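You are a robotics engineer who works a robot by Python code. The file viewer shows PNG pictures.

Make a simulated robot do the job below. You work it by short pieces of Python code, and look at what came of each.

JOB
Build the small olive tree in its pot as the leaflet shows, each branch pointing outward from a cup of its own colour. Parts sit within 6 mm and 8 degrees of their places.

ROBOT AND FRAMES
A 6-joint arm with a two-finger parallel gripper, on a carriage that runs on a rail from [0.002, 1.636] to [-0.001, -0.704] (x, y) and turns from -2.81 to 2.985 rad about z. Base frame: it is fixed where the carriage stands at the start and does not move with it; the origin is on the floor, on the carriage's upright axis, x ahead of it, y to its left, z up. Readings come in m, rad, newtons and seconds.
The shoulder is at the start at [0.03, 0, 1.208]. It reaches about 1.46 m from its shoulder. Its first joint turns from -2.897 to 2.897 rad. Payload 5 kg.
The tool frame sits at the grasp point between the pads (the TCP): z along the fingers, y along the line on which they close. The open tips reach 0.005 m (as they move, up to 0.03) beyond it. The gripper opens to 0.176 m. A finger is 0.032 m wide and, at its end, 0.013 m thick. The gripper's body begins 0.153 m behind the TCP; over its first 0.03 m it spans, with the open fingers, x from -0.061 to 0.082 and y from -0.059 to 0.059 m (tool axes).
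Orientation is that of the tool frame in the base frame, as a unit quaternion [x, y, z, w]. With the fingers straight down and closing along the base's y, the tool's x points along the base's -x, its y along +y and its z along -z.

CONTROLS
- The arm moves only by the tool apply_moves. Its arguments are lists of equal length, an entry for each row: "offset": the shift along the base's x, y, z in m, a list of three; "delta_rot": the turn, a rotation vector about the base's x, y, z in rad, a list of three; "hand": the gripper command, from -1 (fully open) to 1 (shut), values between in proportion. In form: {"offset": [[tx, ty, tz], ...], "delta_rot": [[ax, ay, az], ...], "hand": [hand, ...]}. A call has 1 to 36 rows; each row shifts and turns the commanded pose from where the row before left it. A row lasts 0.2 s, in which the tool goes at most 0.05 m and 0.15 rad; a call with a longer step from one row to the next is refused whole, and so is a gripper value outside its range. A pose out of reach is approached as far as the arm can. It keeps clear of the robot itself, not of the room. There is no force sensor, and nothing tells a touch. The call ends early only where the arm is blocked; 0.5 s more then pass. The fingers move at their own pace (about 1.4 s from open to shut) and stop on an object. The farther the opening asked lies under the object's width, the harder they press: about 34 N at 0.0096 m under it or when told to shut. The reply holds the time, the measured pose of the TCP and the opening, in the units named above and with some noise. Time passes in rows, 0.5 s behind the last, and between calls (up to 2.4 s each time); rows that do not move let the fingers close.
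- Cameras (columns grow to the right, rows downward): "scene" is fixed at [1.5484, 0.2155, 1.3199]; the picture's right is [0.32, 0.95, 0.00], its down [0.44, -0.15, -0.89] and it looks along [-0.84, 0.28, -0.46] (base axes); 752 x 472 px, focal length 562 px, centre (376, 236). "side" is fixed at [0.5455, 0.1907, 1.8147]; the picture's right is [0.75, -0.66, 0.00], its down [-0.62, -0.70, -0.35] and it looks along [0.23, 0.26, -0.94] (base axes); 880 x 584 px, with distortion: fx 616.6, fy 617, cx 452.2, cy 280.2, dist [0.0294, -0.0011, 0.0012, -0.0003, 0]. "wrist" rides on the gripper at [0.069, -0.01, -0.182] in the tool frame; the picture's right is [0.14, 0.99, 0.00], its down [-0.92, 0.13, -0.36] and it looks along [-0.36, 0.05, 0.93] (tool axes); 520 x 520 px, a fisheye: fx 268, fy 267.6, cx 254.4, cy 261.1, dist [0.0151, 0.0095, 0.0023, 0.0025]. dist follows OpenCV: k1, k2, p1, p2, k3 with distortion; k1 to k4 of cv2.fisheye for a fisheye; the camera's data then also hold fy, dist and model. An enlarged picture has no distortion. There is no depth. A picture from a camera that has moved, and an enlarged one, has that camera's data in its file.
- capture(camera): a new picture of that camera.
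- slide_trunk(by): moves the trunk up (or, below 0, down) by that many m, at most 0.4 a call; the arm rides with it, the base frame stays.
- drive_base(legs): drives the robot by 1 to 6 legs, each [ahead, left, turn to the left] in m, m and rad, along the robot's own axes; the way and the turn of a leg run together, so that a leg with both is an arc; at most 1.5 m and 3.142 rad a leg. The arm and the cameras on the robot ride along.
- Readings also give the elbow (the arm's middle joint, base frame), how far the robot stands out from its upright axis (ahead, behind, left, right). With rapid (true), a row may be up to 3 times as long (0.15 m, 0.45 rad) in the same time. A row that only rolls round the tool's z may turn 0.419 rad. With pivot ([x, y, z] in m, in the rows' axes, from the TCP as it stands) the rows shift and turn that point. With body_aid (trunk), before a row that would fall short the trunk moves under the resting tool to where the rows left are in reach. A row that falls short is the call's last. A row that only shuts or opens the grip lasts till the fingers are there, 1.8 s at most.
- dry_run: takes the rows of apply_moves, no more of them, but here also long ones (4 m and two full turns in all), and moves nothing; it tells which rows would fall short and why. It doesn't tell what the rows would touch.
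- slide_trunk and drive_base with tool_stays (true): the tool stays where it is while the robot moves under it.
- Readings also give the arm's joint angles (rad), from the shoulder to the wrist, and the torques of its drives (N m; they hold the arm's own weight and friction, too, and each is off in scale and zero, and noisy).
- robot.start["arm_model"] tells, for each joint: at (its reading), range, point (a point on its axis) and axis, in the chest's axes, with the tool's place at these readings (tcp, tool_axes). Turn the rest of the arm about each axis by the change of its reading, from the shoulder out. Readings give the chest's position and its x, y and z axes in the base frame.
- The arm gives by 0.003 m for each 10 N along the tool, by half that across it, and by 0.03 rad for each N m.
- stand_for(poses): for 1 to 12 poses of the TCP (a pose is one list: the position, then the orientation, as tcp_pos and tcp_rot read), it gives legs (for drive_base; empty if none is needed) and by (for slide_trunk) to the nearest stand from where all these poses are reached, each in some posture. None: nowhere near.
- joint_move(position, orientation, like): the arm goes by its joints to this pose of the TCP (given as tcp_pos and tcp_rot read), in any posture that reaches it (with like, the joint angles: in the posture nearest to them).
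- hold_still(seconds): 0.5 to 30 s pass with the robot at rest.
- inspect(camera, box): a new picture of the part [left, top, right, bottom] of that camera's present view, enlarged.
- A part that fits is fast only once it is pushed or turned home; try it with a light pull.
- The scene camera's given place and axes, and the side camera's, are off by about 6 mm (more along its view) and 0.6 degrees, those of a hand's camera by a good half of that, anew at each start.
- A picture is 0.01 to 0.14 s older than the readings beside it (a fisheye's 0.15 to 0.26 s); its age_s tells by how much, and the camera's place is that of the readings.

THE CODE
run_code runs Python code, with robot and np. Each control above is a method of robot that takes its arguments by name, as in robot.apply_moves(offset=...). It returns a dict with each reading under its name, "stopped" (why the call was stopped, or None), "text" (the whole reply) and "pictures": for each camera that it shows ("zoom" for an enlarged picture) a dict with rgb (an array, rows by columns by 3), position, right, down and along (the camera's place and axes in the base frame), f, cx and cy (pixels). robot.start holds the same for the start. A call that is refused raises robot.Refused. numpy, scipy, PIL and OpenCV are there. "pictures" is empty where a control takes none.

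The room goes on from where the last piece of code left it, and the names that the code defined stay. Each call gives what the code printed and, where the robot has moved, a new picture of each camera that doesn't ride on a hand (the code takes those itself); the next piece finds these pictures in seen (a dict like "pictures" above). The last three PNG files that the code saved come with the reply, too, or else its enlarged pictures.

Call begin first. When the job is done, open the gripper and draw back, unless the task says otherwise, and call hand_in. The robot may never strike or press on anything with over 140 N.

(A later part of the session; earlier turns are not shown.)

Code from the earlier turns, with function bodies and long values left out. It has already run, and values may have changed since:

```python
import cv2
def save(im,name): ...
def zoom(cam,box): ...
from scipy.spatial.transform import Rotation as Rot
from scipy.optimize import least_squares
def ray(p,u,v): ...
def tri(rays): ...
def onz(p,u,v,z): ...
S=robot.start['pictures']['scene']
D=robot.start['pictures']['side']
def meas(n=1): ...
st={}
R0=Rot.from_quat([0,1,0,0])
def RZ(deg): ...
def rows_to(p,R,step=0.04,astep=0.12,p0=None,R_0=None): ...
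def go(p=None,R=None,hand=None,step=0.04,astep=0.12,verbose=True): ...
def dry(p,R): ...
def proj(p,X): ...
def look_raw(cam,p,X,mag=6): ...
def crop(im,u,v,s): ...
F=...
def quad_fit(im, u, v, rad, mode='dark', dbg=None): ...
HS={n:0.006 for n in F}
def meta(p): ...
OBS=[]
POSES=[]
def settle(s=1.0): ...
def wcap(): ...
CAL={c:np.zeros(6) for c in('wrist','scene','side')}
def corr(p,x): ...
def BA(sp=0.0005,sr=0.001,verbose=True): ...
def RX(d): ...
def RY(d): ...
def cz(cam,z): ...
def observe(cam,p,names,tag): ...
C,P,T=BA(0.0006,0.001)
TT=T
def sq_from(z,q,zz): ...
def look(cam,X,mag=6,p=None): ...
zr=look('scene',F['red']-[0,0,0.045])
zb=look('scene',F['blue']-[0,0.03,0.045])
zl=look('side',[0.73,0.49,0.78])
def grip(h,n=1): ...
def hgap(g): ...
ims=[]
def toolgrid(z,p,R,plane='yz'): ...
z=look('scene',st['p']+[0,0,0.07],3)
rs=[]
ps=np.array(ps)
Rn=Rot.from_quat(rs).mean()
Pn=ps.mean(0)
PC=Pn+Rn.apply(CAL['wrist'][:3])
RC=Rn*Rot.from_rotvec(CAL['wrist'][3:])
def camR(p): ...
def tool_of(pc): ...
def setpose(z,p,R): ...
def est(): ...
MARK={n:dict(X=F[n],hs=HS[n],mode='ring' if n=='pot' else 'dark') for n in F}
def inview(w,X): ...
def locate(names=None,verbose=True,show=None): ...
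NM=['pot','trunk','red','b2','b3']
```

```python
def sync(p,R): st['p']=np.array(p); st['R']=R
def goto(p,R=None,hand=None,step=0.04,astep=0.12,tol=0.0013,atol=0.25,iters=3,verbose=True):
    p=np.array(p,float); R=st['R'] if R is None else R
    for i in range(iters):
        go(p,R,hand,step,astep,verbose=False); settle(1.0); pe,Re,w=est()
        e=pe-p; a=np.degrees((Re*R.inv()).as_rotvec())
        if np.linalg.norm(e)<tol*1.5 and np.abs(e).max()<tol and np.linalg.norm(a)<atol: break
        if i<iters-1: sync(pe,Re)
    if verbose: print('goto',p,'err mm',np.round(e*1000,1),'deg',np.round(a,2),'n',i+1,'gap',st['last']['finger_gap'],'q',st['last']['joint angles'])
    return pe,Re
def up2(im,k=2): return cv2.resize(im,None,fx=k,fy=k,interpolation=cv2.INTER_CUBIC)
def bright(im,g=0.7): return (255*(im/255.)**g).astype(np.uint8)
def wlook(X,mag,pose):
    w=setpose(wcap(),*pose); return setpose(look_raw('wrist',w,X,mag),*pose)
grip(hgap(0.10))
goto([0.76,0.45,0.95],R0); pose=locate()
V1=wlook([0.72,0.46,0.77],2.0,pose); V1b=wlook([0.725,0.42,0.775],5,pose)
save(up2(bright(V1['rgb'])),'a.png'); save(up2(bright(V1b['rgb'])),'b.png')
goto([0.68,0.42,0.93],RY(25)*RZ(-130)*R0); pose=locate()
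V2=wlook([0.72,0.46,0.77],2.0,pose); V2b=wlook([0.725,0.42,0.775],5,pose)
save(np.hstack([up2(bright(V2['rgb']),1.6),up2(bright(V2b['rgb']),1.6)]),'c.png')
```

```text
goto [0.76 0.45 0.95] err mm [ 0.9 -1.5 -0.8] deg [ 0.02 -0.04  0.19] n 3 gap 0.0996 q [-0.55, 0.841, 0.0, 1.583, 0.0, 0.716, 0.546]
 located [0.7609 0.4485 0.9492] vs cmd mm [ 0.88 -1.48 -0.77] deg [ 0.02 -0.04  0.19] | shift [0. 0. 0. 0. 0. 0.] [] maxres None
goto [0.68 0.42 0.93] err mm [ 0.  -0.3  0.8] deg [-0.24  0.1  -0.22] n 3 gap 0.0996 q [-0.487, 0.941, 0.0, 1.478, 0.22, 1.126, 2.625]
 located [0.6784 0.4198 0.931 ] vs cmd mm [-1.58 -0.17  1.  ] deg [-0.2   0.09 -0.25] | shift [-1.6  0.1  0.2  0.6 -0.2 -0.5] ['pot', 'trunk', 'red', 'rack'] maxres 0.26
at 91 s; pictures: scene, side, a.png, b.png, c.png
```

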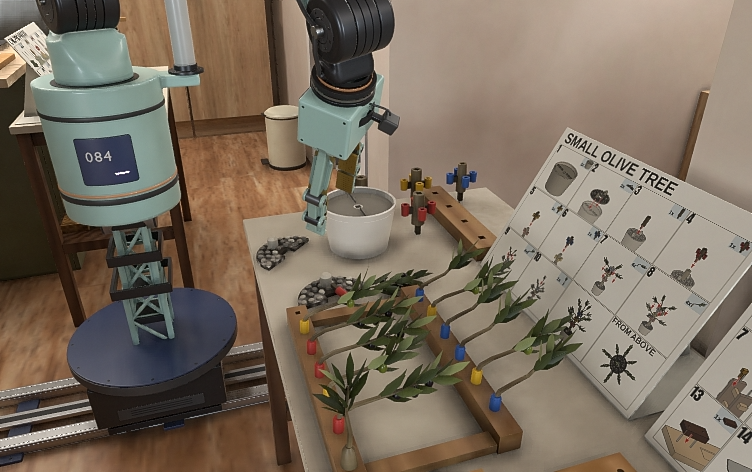

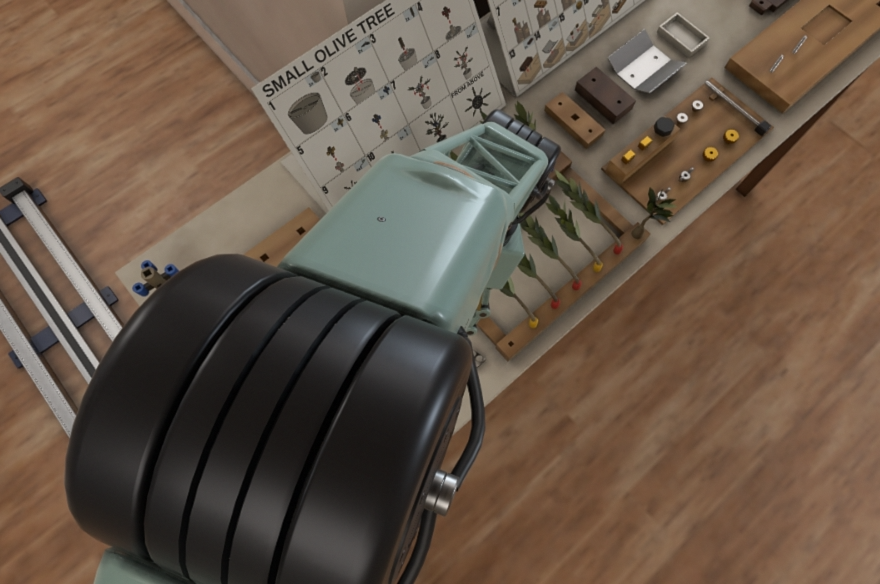

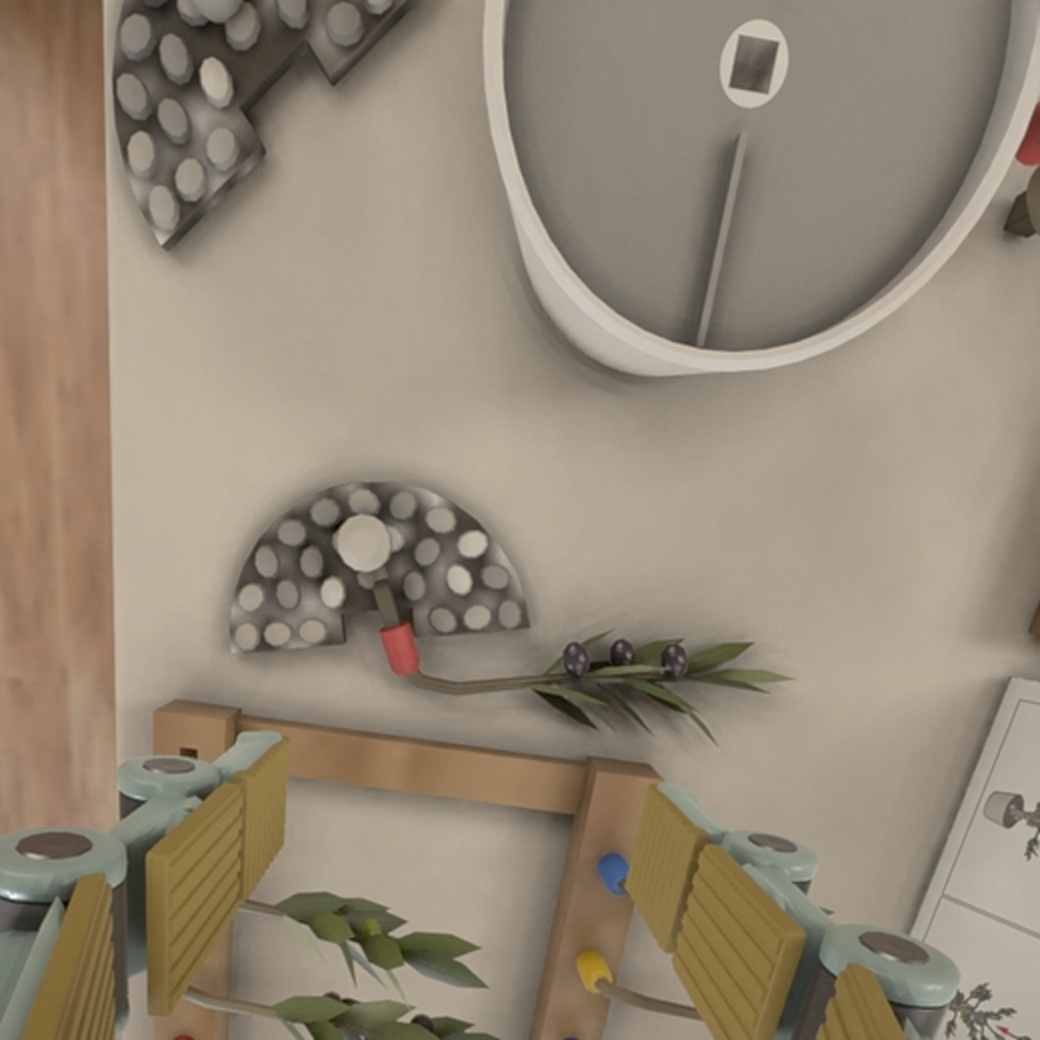

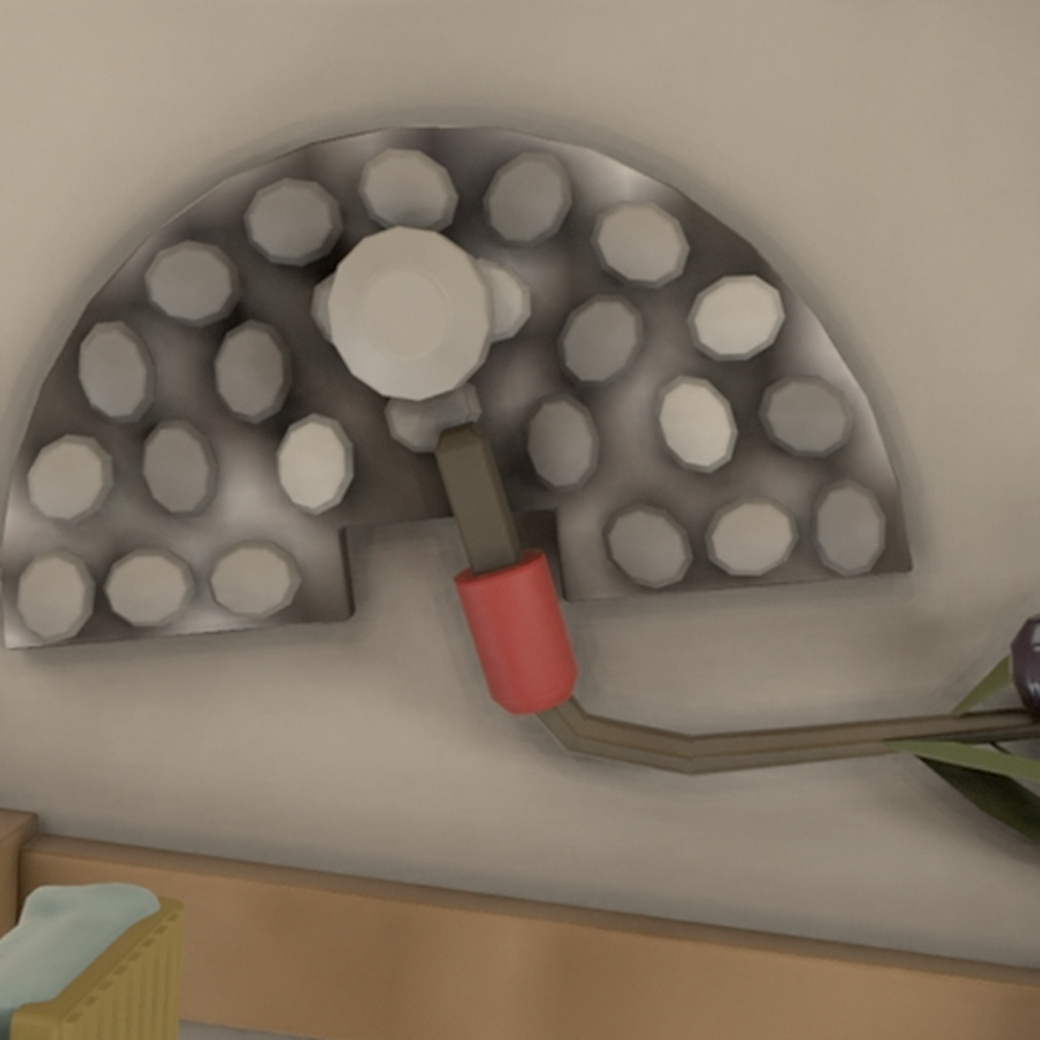

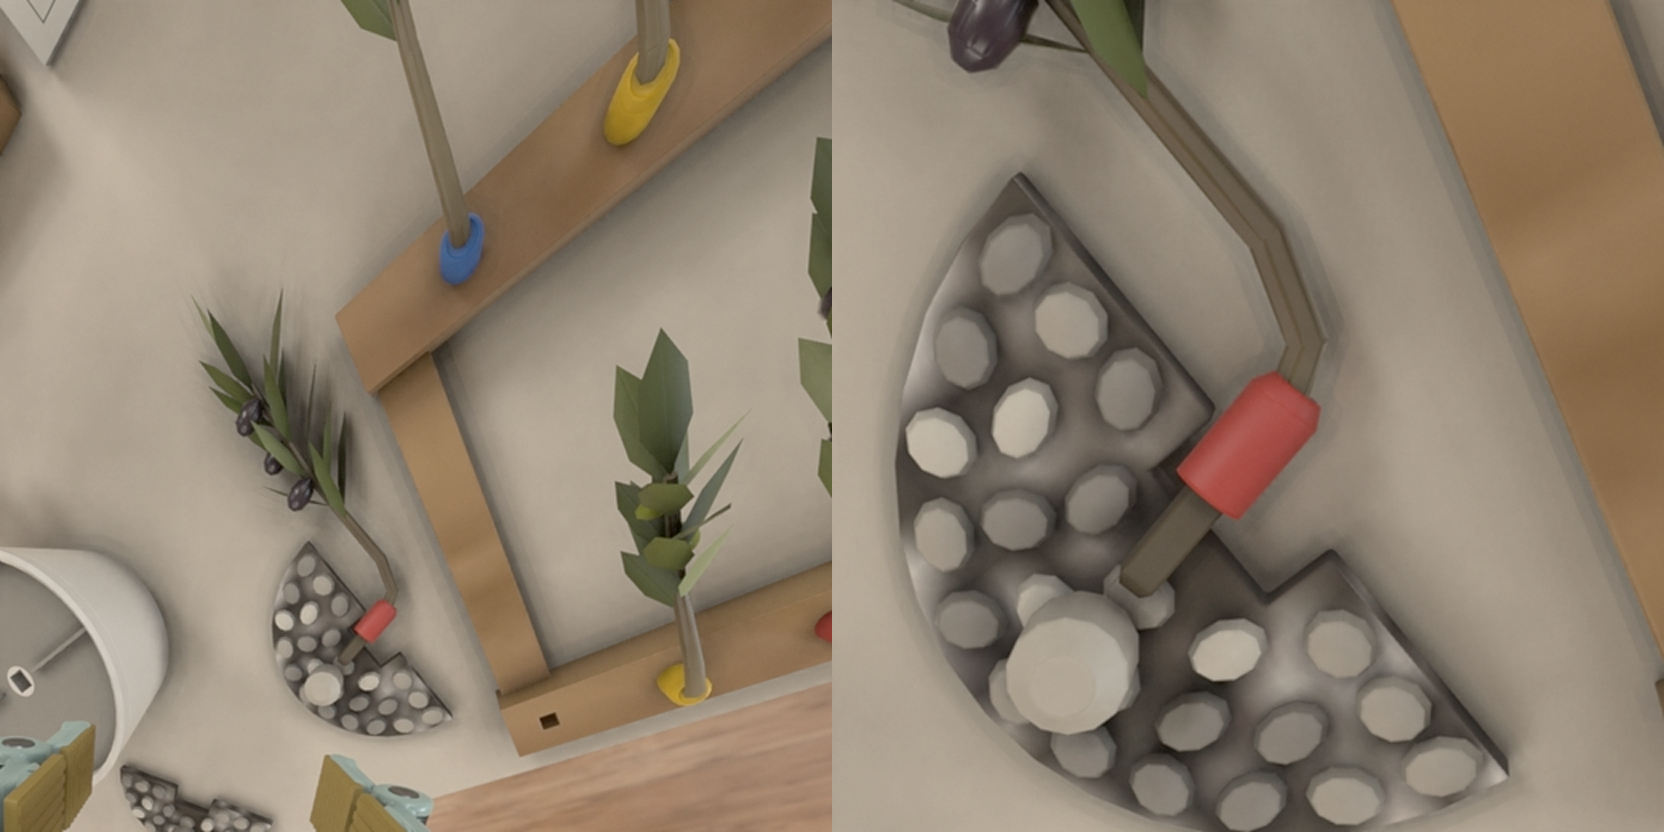

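```python
def T3(a=None,b=None,c=None):
    rs=[]
    if a: rs.append(ray(V1b,a[0]/2,a[1]/2))
    if b: rs.append(ray(V2b,(b[0]-832)/1.6,b[1]/1.6))
    if c: rs.append(ray(zl,*c))
    X,e=tri(rs); return X,np.round(np.array(e)*1000,1)
LB={}
for n,a,b,c in [('tip',(458,432),(1137,580),(568,543)),('cb',(499,569),(1208,492),(594,490)),('ct',(535,698),(1293,392),(623,432)),('b1',(575,737),(1303,342),(620,405)),('b2',(692,754),(1266,240),(583,362)),('leaf0',(888,737),(1143,93),(499,296)),
   ('knob',(407,313),(1063,683),None),('c1',(911,570),(1018,175),(441,364)),('c2',(7,648),(1504,775),None),('n1',(566,600),(1208,410),None),('n2',(350,620),(1332,553),(674,529)),('n3',(343,528),(1265,594),None)]:
    X,e=T3(a,b,c); LB[n]=X; print(n,X,e)
ax=LB['ct']-LB['tip']; print('axis',ax/np.linalg.norm(ax),np.linalg.norm(LB['cb']-LB['tip']),np.linalg.norm(LB['ct']-LB['cb']))
o,d=ray(V1b,456/2,581/2);o,d2=ray(V1b,543/2,552/2); print('collar dia',np.arccos(d@d2)*np.linalg.norm(LB['cb']-o))
o,d=ray(V1b,444/2,490/2);o,d2=ray(V1b,496/2,476/2); print('peg',np.arccos(d@d2)*np.linalg.norm(LB['cb']-o))
o,d=ray(V1b,328/2,313/2);o,d2=ray(V1b,493/2,313/2); print('knob',np.arccos(d@d2)*np.linalg.norm(LB['knob']-o))
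print('leaf tip',tri([ray(V1,793/2,678/2),ray(V2,192/1.6,297/1.6),ray(zl,191,52)]))
# cups of red hub
for uv in [(594,380),(798,433),(911,352)]:
    for zz in (0.830,0.833): 
        X=onz(zr,uv[0]/2,uv[1]/2,zz); print(uv,zz,X,np.hypot(*(X-F['red'])[:2]))
def onvert(z,u,v,xy):
    o,d=ray(z,u,v); t=((np.array(xy)[:2]-o[:2])@d[:2])/(d[:2]@d[:2]); return o+t*d
print('hub body bottom',onvert(zr,745/2,606/2,F['red']),'peg bottom',onvert(zr,741/2,728/2,F['red']))
Xc=onz(zr,594/2,380/2,0.832); print('cup bottom',onvert(zr,592/2,503/2,Xc))
```

```text
tip [0.7086 0.4075 0.7782] [0.5 0.2 0.3]
cb [0.7256 0.4152 0.7759] [0.6 0.2 0.4]
ct [0.7437 0.4229 0.7742] [0.7 0.4 0.4]
b1 [0.7483 0.4295 0.7752] [0.7 0.4 0.4]
b2 [0.7491 0.4468 0.7736] [0.1 0.3 0.4]
leaf0 [0.7424 0.4759 0.7794] [1.  0.8 1.2]
knob [0.6933 0.4003 0.793 ] [0.1 0.1]
c1 [0.7186 0.4758 0.7658] [0.3 0.2 0.4]
c2 [0.7479 0.3433 0.7703] [0.4 0.4]
n1 [0.7298 0.4256 0.7675] [0.7 0.7]
n2 [0.7372 0.3931 0.7656] [0.5 0.2 0.3]
n3 [0.7243 0.3911 0.765 ] [0.5 0.5]
axis [ 0.9113  0.3986 -0.1035] 0.018778574868635118 0.019727126595066233
collar dia 0.01337527656144252
peg 0.007771111066733488
knob 0.021970339926749335
leaf tip (array([0.7235, 0.5977, 0.7751]), [np.float64(0.000475652107127689), np.float64(0.0005331065669268675), np.float64(0.0009663023332708081)])
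(594, 380) 0.83 [0.5318 0.6127 0.83  ] 0.028068032719339348
(594, 380) 0.833 [0.538  0.6103 0.833 ] 0.029065854133674966
(798, 433) 0.83 [0.5637 0.6386 0.83  ] 0.022657881558210302
(798, 433) 0.833 [0.5697 0.636  0.833 ] 0.028816837003554426
(911, 352) 0.83 [0.538  0.6708 0.83  ] 0.03170192615463711
(911, 352) 0.833 [0.5442 0.668  0.833 ] 0.028961576049256248
hub body bottom [0.5411 0.6393 0.7857] peg bottom [0.5412 0.6394 0.761 ]
cup bottom [0.536  0.6113 0.808 ]
at 91 s; pictures: none, as the robot has not moved
```

```python
AM=robot.start['arm_model']; JI=[0,1,3,4,5,6]
def fk(q,chest):
    R=Rot.identity(); t=np.zeros(3)
    for i in JI:
        ax=np.array(AM['axis'][i]); ax/=np.linalg.norm(ax); pt=np.array(AM['point'][i]); Ri=Rot.from_rotvec(ax*(q[i]-AM['at'][i]))
        t=t+R.apply(pt-Ri.apply(pt)); R=R*Ri
    return np.array(chest)+t+R.apply(AM['tcp']), R*Rot.from_matrix(np.array(AM['tool_axes']).T)
def ik(p,R,chest,q0):
    q0=np.array(q0,float)
    def f(x):
        q=q0.copy(); q[JI]=x; pp,RR=fk(q,chest); return np.concatenate([pp-p,0.3*(RR*R.inv()).as_rotvec()])
    s=least_squares(f,q0[JI]); q=q0.copy(); q[JI]=s.x; return q,np.abs(s.fun).max()
def ikpath(poses,chest,q0,n=8):
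    q=np.array(q0,float); p0,R_0=fk(q,chest); lo,hi=np.array(AM['range']).T
    for p,R in poses:
        rv=(R*R_0.inv()).as_rotvec(); m=9; m6=9
        for f in np.linspace(0,1,n+1)[1:]:
            q,e=ik(p0+(np.array(p)-p0)*f,Rot.from_rotvec(rv*f)*R_0,chest,q); m=min(m,np.minimum(q-lo,hi-q)[JI].min()); m6=min(m6,abs(q[5]))
        print(np.round(q,2),'margin %.2f minq6 %.2f err %.4f'%(m,m6,e)); p0,R_0=np.array(p),R
    return q
r=st['last']; print(fk(r['joint angles'],r['chest position'])[0],r['tcp_pos'])
def unit(v): v=np.array(v,float); return v/np.linalg.norm(v)
a=unit(LB['ct']-LB['tip']); v=np.array([0.7235,0.5977,0.7751])-LB['cb']; v2=LB['leaf0']-LB['cb']; v3=LB['b2']-LB['cb']
for vv in (v,v2,v3): print('radial',unit(vv-a*(vv@a)),'axial',vv@a,'rad',np.linalg.norm(vv-a*(vv@a)))
rr=unit(v2-a*(v2@a))+unit(v-a*(v@a))+0.5*unit(v3-a*(v3@a)); rr=unit(rr); tt=np.cross(a,rr); print(a,rr,tt)
RB_lie=Rot.from_matrix(np.array([rr,tt,a]).T)  # branch frame: x radial, y = a x r, z axis
def lie_grasp(beta):
    b=np.radians(beta); z=np.array([0,-np.cos(b),-np.sin(b)]); x=np.array([0,-np.sin(b),np.cos(b)]); y=np.cross(z,x)
    return Rot.from_matrix(np.array([x,y,z]).T)
G=lie_grasp(15)
for yb in (0.45,0.6,0.8):
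  for az in (90,180):
    print('base',yb,'az',az)
    ch=[0,yb,1.2073]; q,e=ik(np.array([0.73,0.42,0.9]),RB_lie*G,ch,[0.2,0.8,0,1.7,0,0.9,2.7])
    ikpath([([0.73,0.42,0.8],RB_lie*G),([0.73,0.36,1.0],RB_lie*G),([0.76,0.30,1.0],RZ(az)*G),([0.78,0.31,0.81],RZ(az)*G)],ch,q)
```

```text
[0.681  0.4183 0.9289] [0.6803, 0.4196, 0.9302]
radial [-0.3967  0.9171  0.0387] axial 0.07091440487495185 rad 0.16821766875581895
radial [-0.3815  0.9117  0.1523] axial 0.03914484646588805 rad 0.049519077099990066
radial [-0.394   0.917   0.0621] axial 0.03419592731636465 rad 0.019601455948874715
[ 0.9113  0.3986 -0.1035] [-0.3906  0.9162  0.0889] [ 0.1303 -0.0406  0.9906]
base 0.45 az 90
[ 0.01  1.01  0.    1.68 -0.09  0.82  2.79] margin 0.21 minq6 0.82 err 0.0000
[ 0.08  0.77  0.    1.67 -0.11  1.07  2.71] margin 0.22 minq6 0.85 err 0.0000
[ 0.35  0.96  0.    2.54  2.8   1.65 -0.12] margin 0.03 minq6 0.20 err 0.0000
[ 0.32  1.31  0.    2.34  2.83  1.79 -0.16] margin 0.03 minq6 1.68 err 0.0000
base 0.45 az 180
[ 0.01  1.01  0.    1.68 -0.09  0.82  2.79] margin 0.21 minq6 0.82 err 0.0000
[ 0.08  0.77  0.    1.67 -0.11  1.07  2.71] margin 0.22 minq6 0.85 err 0.0000
[0.57 1.08 0.   1.53 0.95 1.61 0.43] margin 0.40 minq6 0.84 err 0.0000
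[0.55 1.35 0.   1.36 0.97 1.55 0.36] margin 0.41 minq6 1.55 err 0.0000
base 0.6 az 90
[ 0.19  1.02  0.    1.64 -0.18  0.84  2.67] margin 0.33 minq6 0.84 err 0.0000
[ 0.26  0.8   0.    1.6  -0.18  1.09  2.57] margin 0.34 minq6 0.87 err 0.0000
[ 0.63  0.93  0.    2.39  2.53  1.46 -0.11] margin 0.17 minq6 0.26 err 0.0000
[ 0.6   1.27  0.    2.21  2.57  1.6  -0.19] margin 0.19 minq6 1.49 err 0.0000
base 0.6 az 180
[ 0.19  1.02  0.    1.64 -0.18  0.84  2.67] margin 0.33 minq6 0.84 err 0.0000
[ 0.26  0.8   0.    1.6  -0.18  1.09  2.57] margin 0.34 minq6 0.87 err 0.0000
[0.71 1.18 0.   1.25 0.85 1.79 0.53] margin 0.22 minq6 0.94 err 0.0000
[0.68 1.44 0.   1.06 0.86 1.73 0.49] margin 0.23 minq6 1.73 err 0.0000
base 0.8 az 90
[ 0.41  1.08  0.    1.47 -0.26  0.93  2.5 ] margin 0.50 minq6 0.93 err 0.0000
[ 0.47  0.89  0.    1.38 -0.24  1.18  2.38] margin 0.52 minq6 0.96 err 0.0000
[0.89 0.95 0.   2.09 2.23 1.25 0.08] margin 0.47 minq6 0.42 err 0.0000
[ 0.85  1.25  0.    1.94  2.3   1.34 -0.04] margin 0.48 minq6 1.26 err 0.0000
base 0.8 az 180
[ 0.41  1.08  0.    1.47 -0.26  0.93  2.5 ] margin 0.50 minq6 0.93 err 0.0000
[ 0.47  0.89  0.    1.38 -0.24  1.18  2.38] margin 0.52 minq6 0.96 err 0.0000
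[0.84 1.46 0.   0.53 0.88 2.16 0.82] margin -0.15 minq6 1.12 err 0.0000
[0.83 1.77 0.   0.16 0.92 2.14 0.88] margin -0.20 minq6 2.14 err 0.0097
at 91 s; pictures: none, as the robot has not moved
```

```python
go([0.68,0.42,1.05]); go([0.68,0.45,1.05],RZ(-90)*R0)
r=robot.drive_base(legs=[[0,0.45,0]],tool_stays=True); print(r['text'])
r=settle(1); pe,Re,w=est(); sync(pe,Re)
grip(hgap(0.014))
goto([0.66,0.5,0.97],RZ(-15)*R0); pose=locate()
def draw(z,pts,col=(0,255,0),closed=True,im=None,k=2):
    im=up2(bright(z['rgb']),k) if im is None else im
    uv=np.array([proj(z,X)*k-0.5 for X in pts])
    cv2.polylines(im,[np.round(uv*16).astype(np.int32)],closed,col,1,cv2.LINE_AA,4); return im
def pads(pose,gap,tip=0.029,ln=0.038):
    p,R=pose
    return [[p+R.apply([x,s*gap/2,zz]) for x,zz in [(-0.016,tip),(0.016,tip),(0.016,tip-ln),(-0.016,tip-ln)]] for s in(1,-1)]
X=pose[0]+pose[1].apply([0,0,0.01]); g=st['last']['finger_gap']
zs=look('scene',X); zw=wlook(X+[-0.01,0,0],6,pose)
ims=[]
for z in (zs,zw):
    im=None
    for pd in pads(pose,g): im=draw(z,pd,im=im)
    ims.append(im)
save(ims[0],'a.png'); save(ims[1],'b.png'); print(g)
```

```text
at [0.6806, 0.4162, 1.0488] err mm [ 0.6 -3.8 -1.2] rot err deg [-0.1  -0.3  -0.21] gap 0.0996 q [-0.487, 0.813, 0.0, 1.461, 0.206, 1.258, 2.658]
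at [0.6814, 0.4489, 1.0496] err mm [ 1.4 -1.1 -0.4] rot err deg [-0.32 -0.   -0.  ] gap 0.0996 q [-0.607, 0.663, 0.0, 1.717, -0.007, 0.763, 2.183]
clock: 102.7
tcp_pos: [0.6807, 0.439, 1.0499]
tcp_rot: [0.712, 0.703, -0.001, 0.001]
finger_gap: 0.0996
joint angles: [-0.002, 0.511, 0.0, 2.056, -0.007, 0.576, 1.581]
joint torques: [2.34, -49.06, -2.88, -8.7, 0.14, 0.08, -0.51]
elbow: [0.3891, 0.4407, 1.752]
trunk travel left (down, up): [-0.175, 0.175]
robot x, y, heading: [-0.0034, 0.4484, -0.009]
stands out: [0.761, 0.247, 1.418, 1.382]
chest position: [0.002, 0.4466, 1.2073]
chest axes: [[1.0, -0.0084, 0.0], [0.0084, 1.0, 0.0001], [0.0, -0.0001, 1.0]]
goto [0.66 0.5  0.97] err mm [-1.1 -0.3 -0.2] deg [-0.07 -0.07  0.08] n 3 gap 0.0139 q [-0.094, 0.602, 0.0, 2.14, -0.003, 0.4, 0.349]
 located [0.6581 0.4993 0.9699] vs cmd mm [-1.87 -0.75 -0.1 ] deg [-0.08 -0.06  0.03] | shift [-0.8 -0.4  0.1 -0.3  0.3 -0.9] ['pot', 'red', 'rack', 'b2', 'b3'] maxres 0.15
0.0139
at 112 s; pictures: scene, side, a.png, b.png
```

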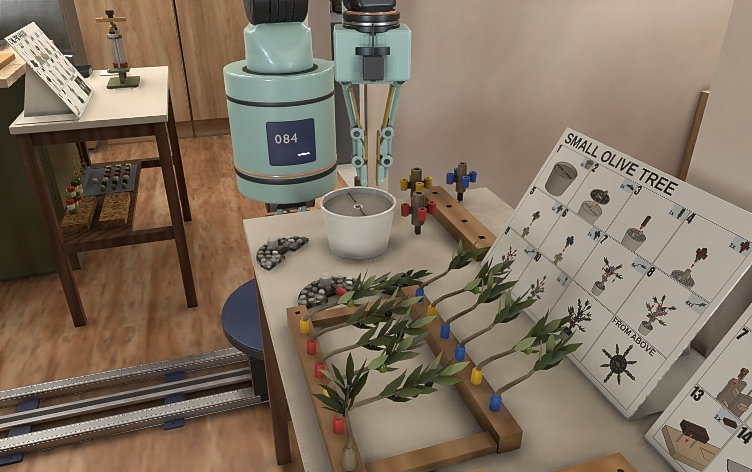

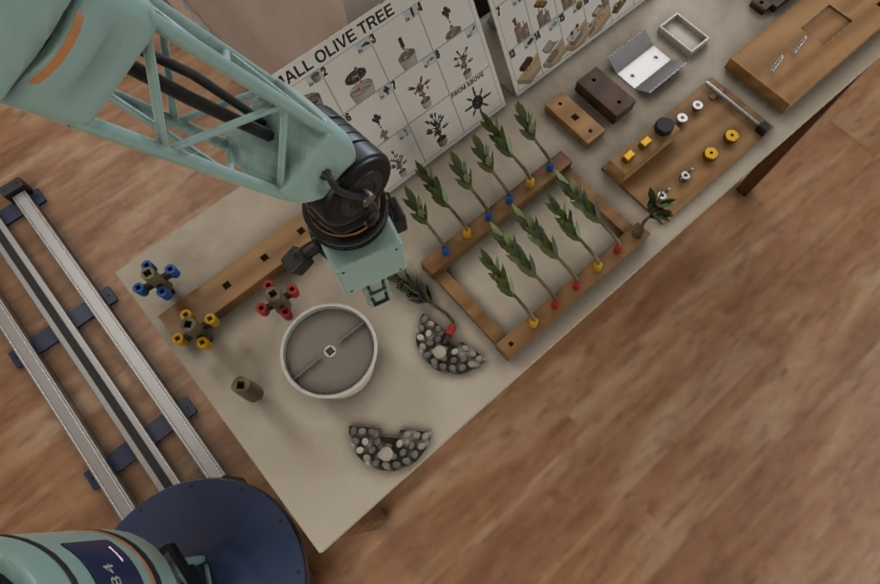

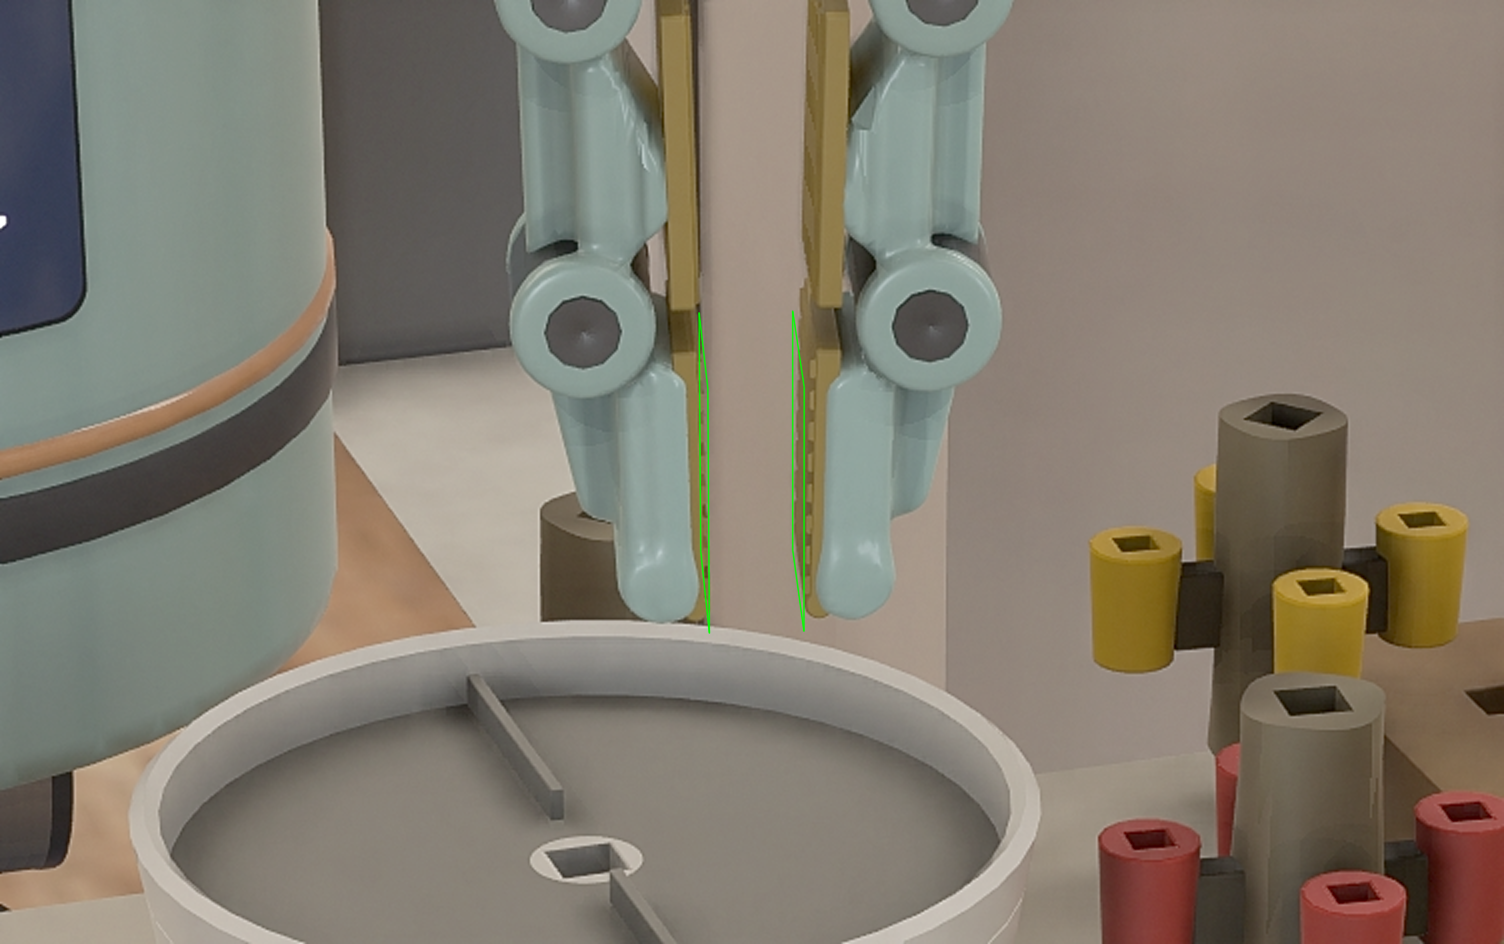

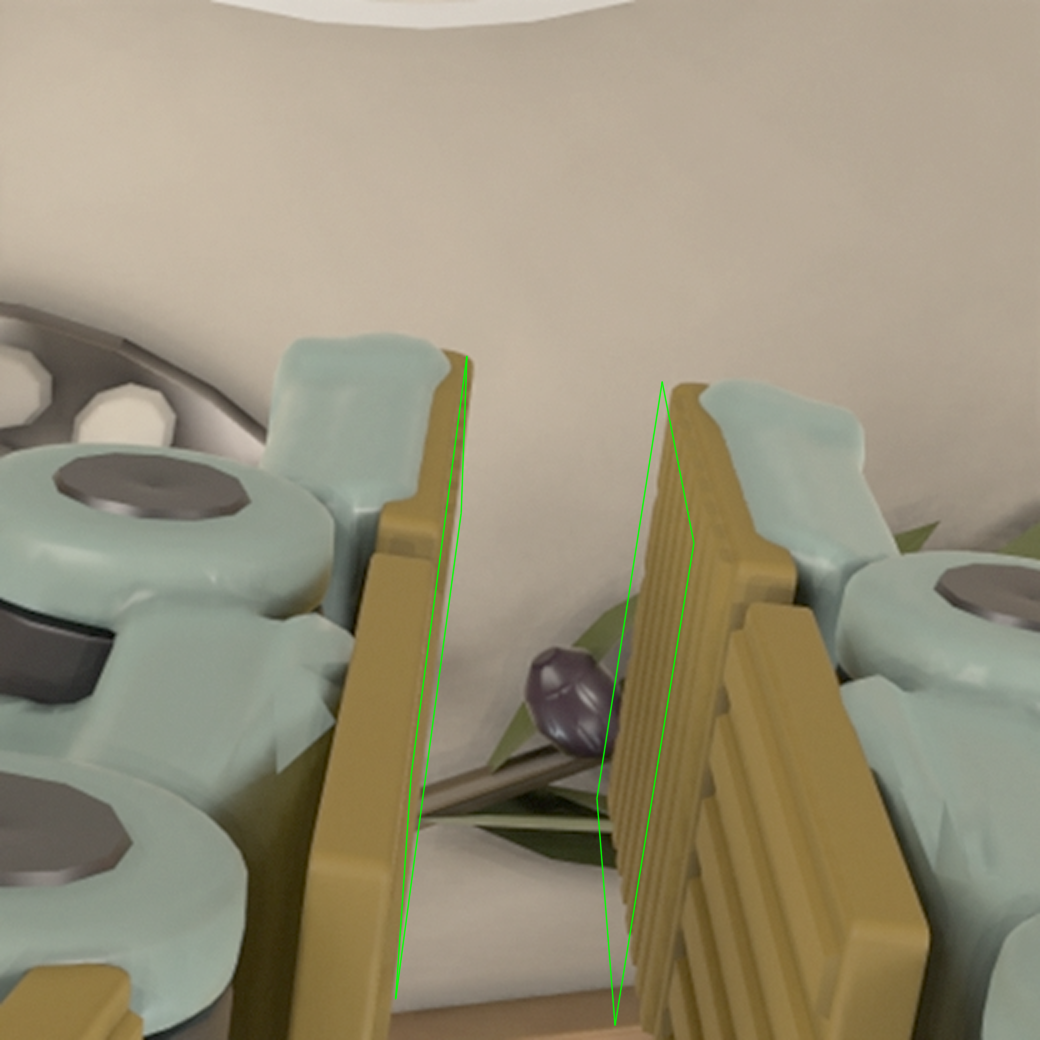

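```python
TIP=0.0275
def lineplane(z,u1,u2):
    o,d1=ray(z,*u1);o,d2=ray(z,*u2); n=unit(np.cross(d1,d2)); return n,n@o
pl=[lineplane(V1b,(700/2,754/2),(1000/2,725/2)),lineplane(V2b,((1262-832)/1.6,236/1.6),((1070-832)/1.6,20/1.6)),lineplane(zl,(580,360),(445,270))]
N=np.array([p[0] for p in pl]); s_dir=np.linalg.svd(N)[2][2]; s_dir*=np.sign(s_dir[1]); print(s_dir,N@s_dir)
for y in (0.447,0.462,0.477):
    X=np.linalg.lstsq(np.vstack([N,[0,1,0]]),np.array([p[1] for p in pl]+[y]),rcond=None)[0]; print(X,N@X-[p[1] for p in pl])
    if y==0.462: SM=X
rr=unit(s_dir-a*(s_dir@a)); tt=np.cross(a,rr); RB_lie=Rot.from_matrix(np.array([rr,tt,a]).T); print(rr,tt,'stem elev',np.degrees(np.arcsin(s_dir@a)))
SM=SM+s_dir*0.002
zt=-tt; 
for sg in (-1,1):
    xt=sg*s_dir; Rg=Rot.from_matrix(np.array([xt,np.cross(zt,xt),zt]).T); G=RB_lie.inv()*Rg
    ch=st['last']['chest position']
    ikpath([([0.73,0.46,0.9],Rg),([0.745,0.46,0.8],Rg),([0.73,0.36,1.0],Rg),([0.76,0.30,1.0],RZ(180)*G),([0.76,0.31,0.825],RZ(180)*G)],ch,st['last']['joint angles']); print()
```

```text
[-0.249   0.9665  0.0622] [-0.0098  0.0021  0.0078]
[0.7491 0.447  0.773 ] [-0.0003  0.0001  0.0002]
[0.7452 0.462  0.7739] [-0.0004  0.0001  0.0003]
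[0.7414 0.477  0.7749] [-0.0006  0.0001  0.0005]
[-0.3919  0.9166  0.0788] [ 0.1263 -0.0313  0.9915] stem elev 8.734890979631038
[-0.    0.79  0.    1.9   0.06  0.58 -1.87] margin 0.45 minq6 0.41 err 0.0000
[-0.    0.94  0.    1.85  0.07  0.48 -1.89] margin 0.67 minq6 0.48 err 0.0000
[ 0.13  0.67  0.    1.86  0.02  0.74 -1.97] margin 0.69 minq6 0.51 err 0.0000
[ 0.58  1.2   0.    1.48  1.04  1.82 -4.17] margin -1.16 minq6 0.66 err 0.0000
[ 0.57  1.44  0.    1.32  1.03  1.77 -4.24] margin -1.23 minq6 1.77 err 0.0000

[-0.    0.79  0.    1.9   0.06  0.58  1.27] margin 0.45 minq6 0.42 err 0.0000
[-0.    0.94  0.    1.85  0.07  0.48  1.26] margin 0.67 minq6 0.48 err 0.0000
[0.13 0.67 0.   1.86 0.02 0.74 1.17] margin 0.69 minq6 0.51 err 0.0000
[ 0.58  1.2   0.    1.48  1.04  1.82 -1.02] margin 0.19 minq6 0.66 err 0.0000
[ 0.57  1.44  0.    1.32  1.03  1.77 -1.09] margin 0.20 minq6 1.77 err 0.0000
at 112 s; pictures: none, as the robot has not moved
```

```python
grip(hgap(0.018))
Pg=SM-Rg.apply([0,0.0003,TIP-0.007])
go([0.70,0.48,0.95],Rg)
goto(Pg-Rg.apply([0,0,0.035]),Rg); pose=locate()
zw=wlook(SM,3.5,pose); im=None
for pd in pads((Pg,Rg),0.018,TIP): im=draw(zw,pd,im=im)
im=draw(zw,[SM-s_dir*0.02,SM+s_dir*0.05],(255,0,255),False,im); im=draw(zw,[LB['tip'],LB['ct']],(255,0,255),False,im)
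save(im,'a.png')
zs=look('side',SM,6); im=None
for pd in pads((Pg,Rg),0.018,TIP): im=draw(zs,pd,im=im,k=1)
save(im,'b.png')
```

```text
at [0.6978, 0.4799, 0.9492] err mm [-2.2 -0.1 -0.8] rot err deg [-0.14  0.16 -0.06] gap 0.018 q [-0.044, 0.702, 0.0, 1.96, 0.058, 0.611, 1.302]
goto [0.7514 0.4621 0.8291] err mm [-1.2  0.5 -0.7] deg [-0.16 -0.    0.18] n 1 gap 0.018 q [-0.017, 0.902, 0.0, 1.841, 0.058, 0.525, 1.271]
 located [0.7502 0.4627 0.8284] vs cmd mm [-1.21  0.55 -0.72] deg [-0.16 -0.    0.18] | shift [0. 0. 0. 0. 0. 0.] [] maxres None
at 117 s; pictures: scene, side, a.png, b.png
```

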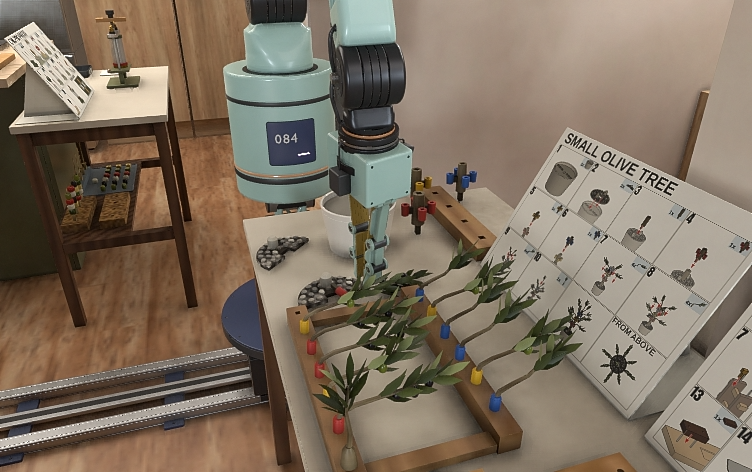

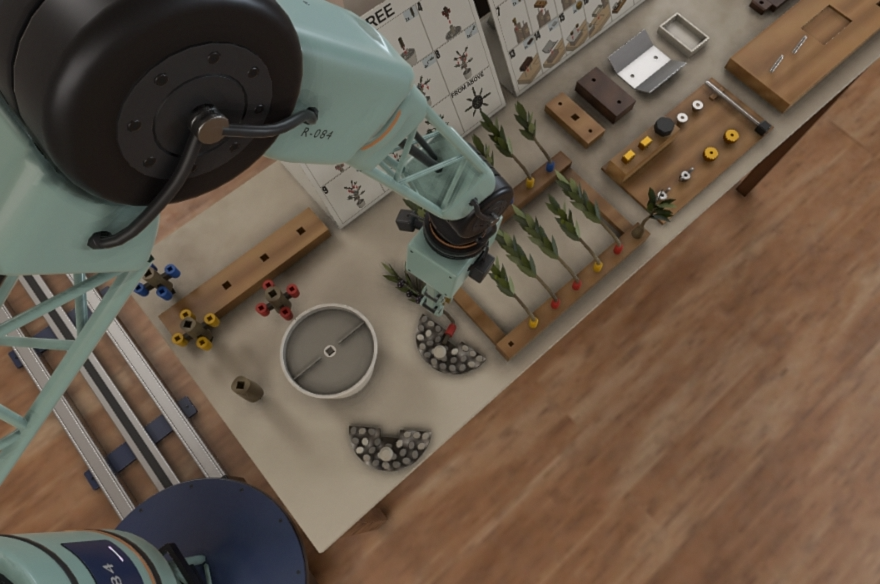

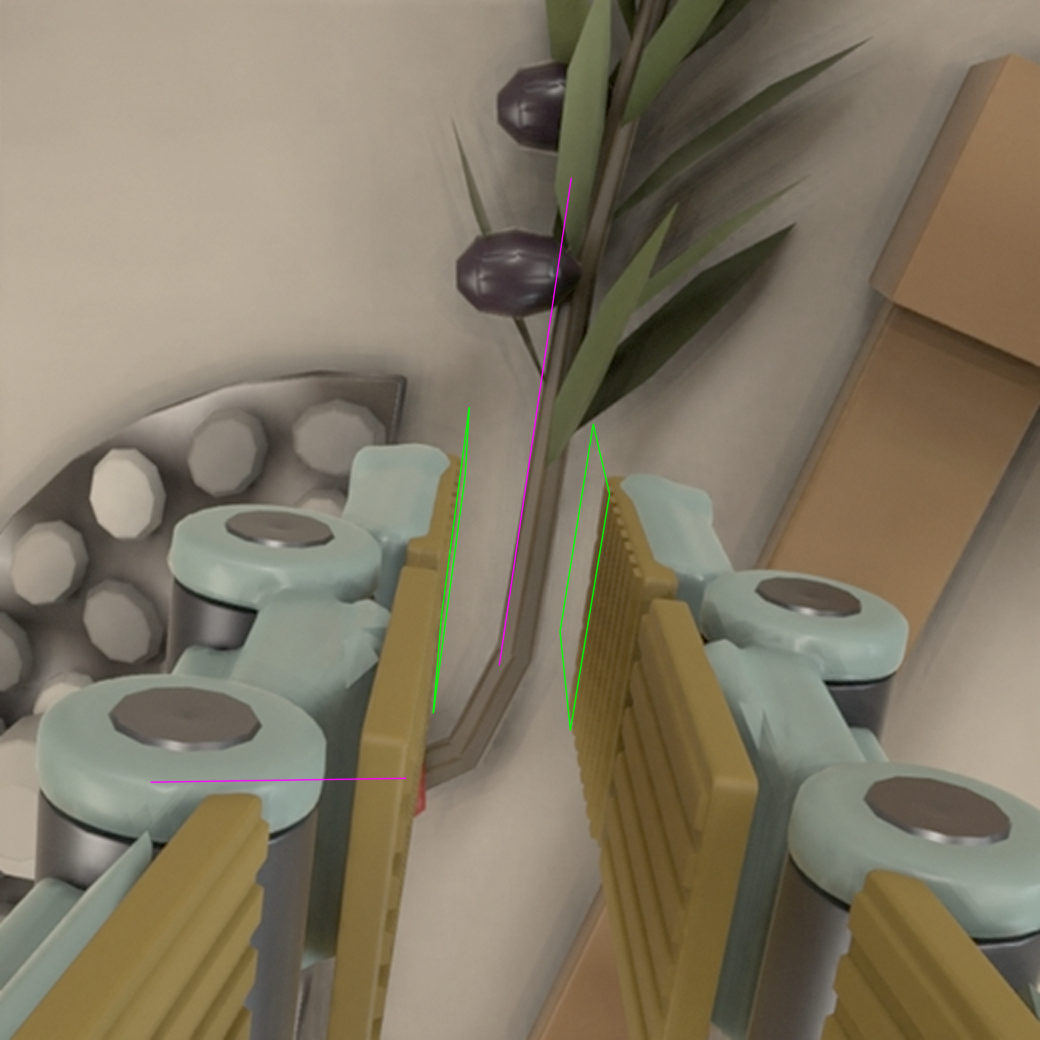

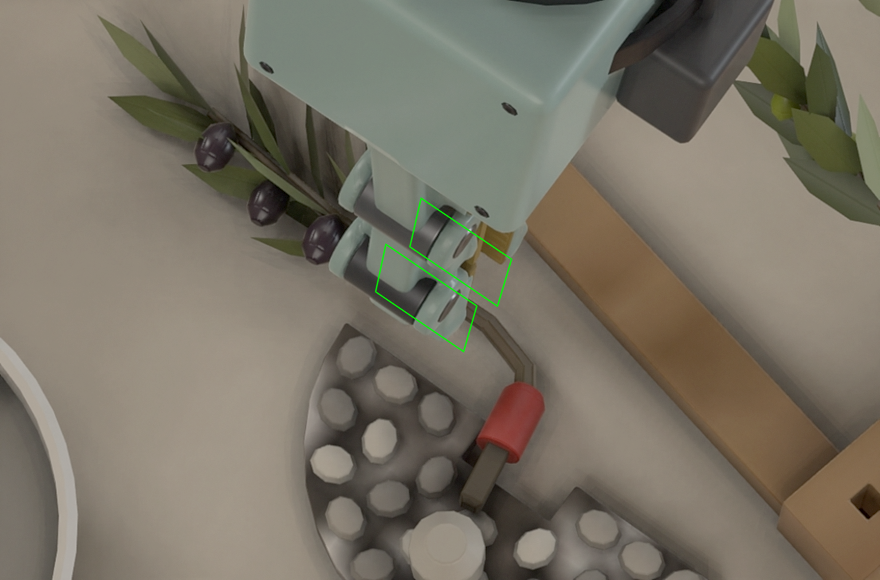

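```python
cy=Rg.apply([0,1,0]); print(cy)
dlt=cy*np.sign(cy[0])*0.003-s_dir*0.0025
go(st['p']+dlt+Rg.apply([0,0,0.020]),step=0.01); settle(1); pe,Re,w=est(); print(pe-Pg)
go(st['p']+Rg.apply([0,0,0.014]),step=0.005); settle(1); pe,Re,w=est(); print(pe-Pg,Rg.inv().apply(pe-Pg))
zw=wlook(SM,5,(pe,Re)); im=draw(zw,[pe+Re.apply([x,0.0003,TIP-0.007]) for x in(-0.016,0.016)],(255,0,255),False)
save(im,'a.png'); zs=look('side',SM,6); save(bright(zs['rgb']),'b.png')
```

```text
[ 0.9602  0.2547 -0.1143]
at [0.7521, 0.4598, 0.808] err mm [-0.3 -1.3 -0.8] rot err deg [-0.22  0.22  0.11] gap 0.018 q [-0.016, 0.932, 0.0, 1.834, 0.059, 0.504, 1.265]
[ 0.0045 -0.0033  0.0136]
at [0.7478, 0.4616, 0.7963] err mm [-2.8  0.1  1.4] rot err deg [-0.19  0.05  0.17] gap 0.018 q [-0.016, 0.948, 0.0, 1.838, 0.061, 0.485, 1.264]
[ 0.0013 -0.0015  0.001 ] [-0.0017  0.0008 -0.0012]
at 121 s; pictures: scene, side, a.png, b.png
```

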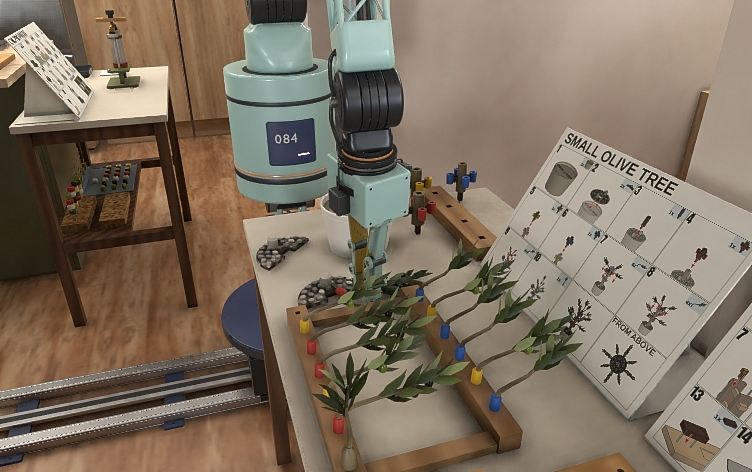

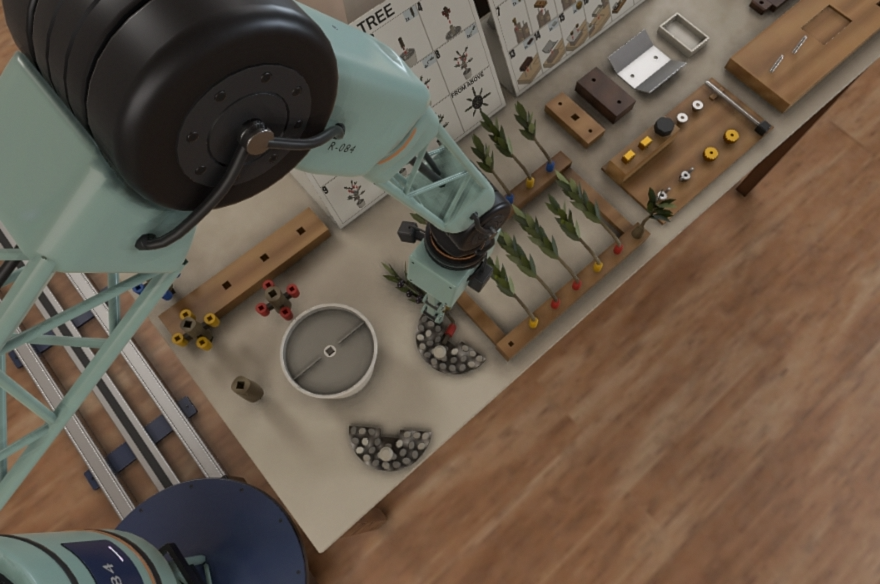

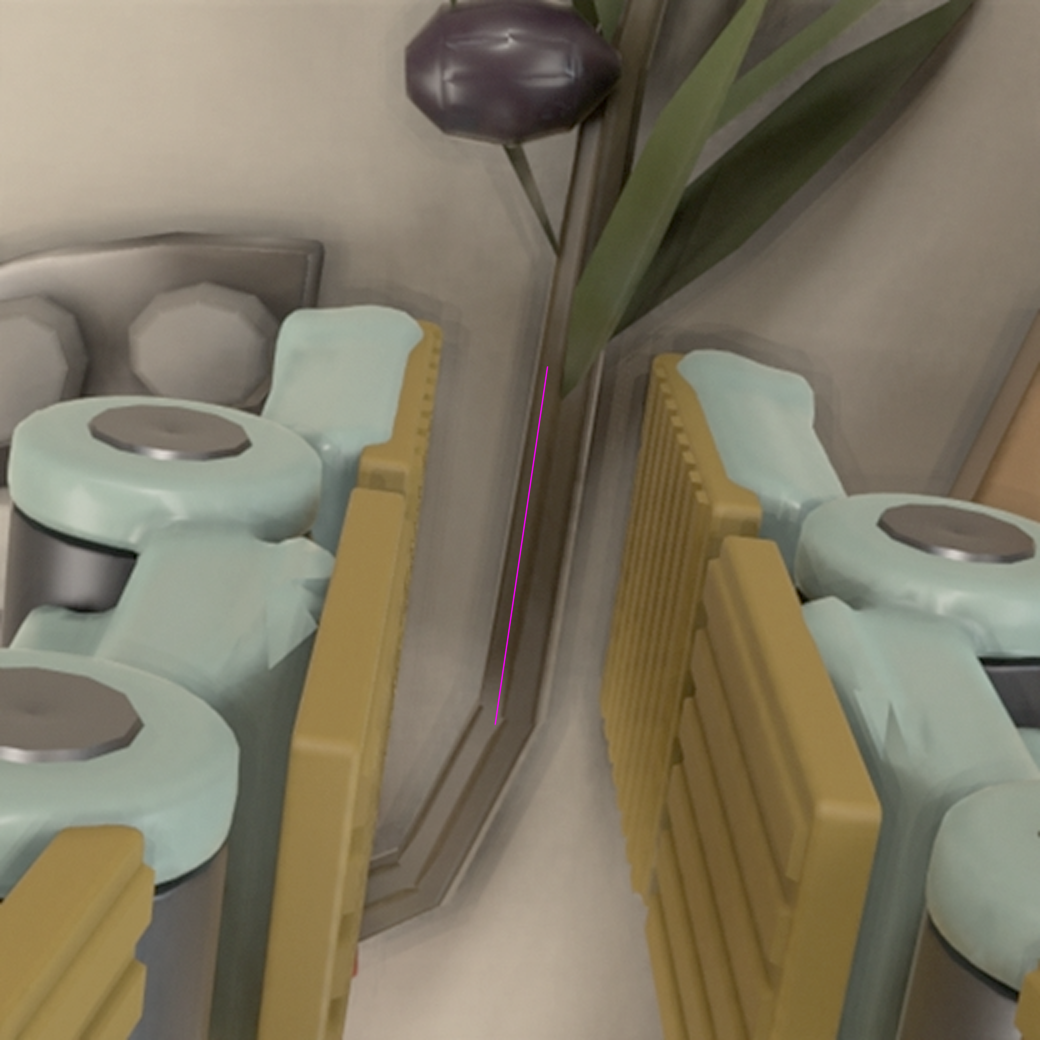

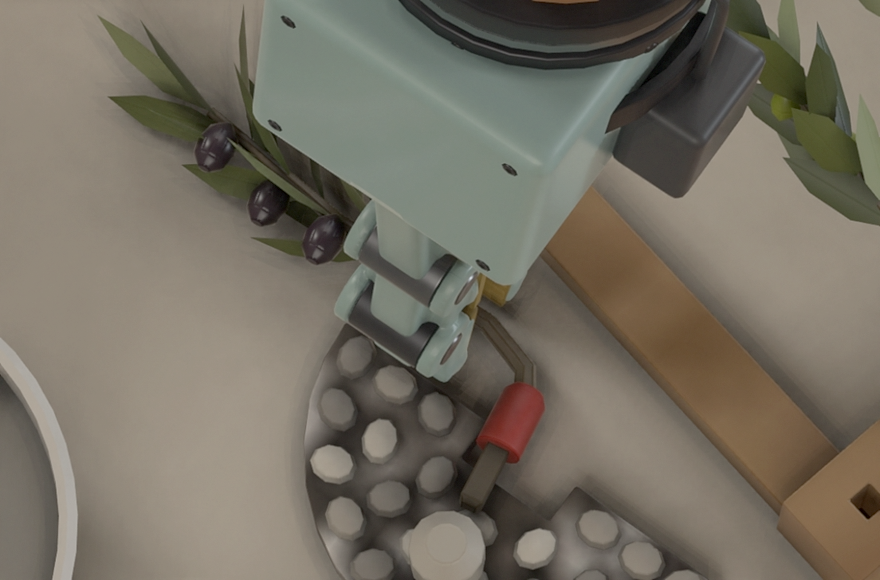

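```python
go(st['p']+Rg.apply([0,0.001,0.001])); settle(0.5)
r=grip(hgap(0.009)); print(r['finger_gap']); r=grip(1); r=settle(1); print(r['finger_gap'])
pe,Re,w=est(); zw=wlook(SM,5,(pe,Re)); save(up2(bright(zw['rgb'])),'a.png')
go(st['p']+[0,0,0.02],step=0.004); r=settle(1); print(r['finger_gap'])
pe,Re,w=est(); zw=wlook(SM+[0,0,0.02],5,(pe,Re)); save(up2(bright(zw['rgb'])),'b.png');zs=look('side',SM,6); save(bright(zs['rgb']),'c.png')
```

```text
at [0.7504, 0.4616, 0.7923] err mm [-1.1 -0.2 -1.5] rot err deg [-0.22  0.22  0.11] gap 0.018 q [-0.016, 0.951, 0.0, 1.833, 0.061, 0.485, 1.265]
0.0102
0.0062
at [0.7488, 0.4597, 0.8127] err mm [-2.7 -2.1 -1.1] rot err deg [-0.1  -0.01  0.26] gap 0.0062 q [-0.016, 0.923, 0.0, 1.841, 0.059, 0.503, 1.267]
0.0062
at 127 s; pictures: scene, side, a.png, b.png, c.png
```

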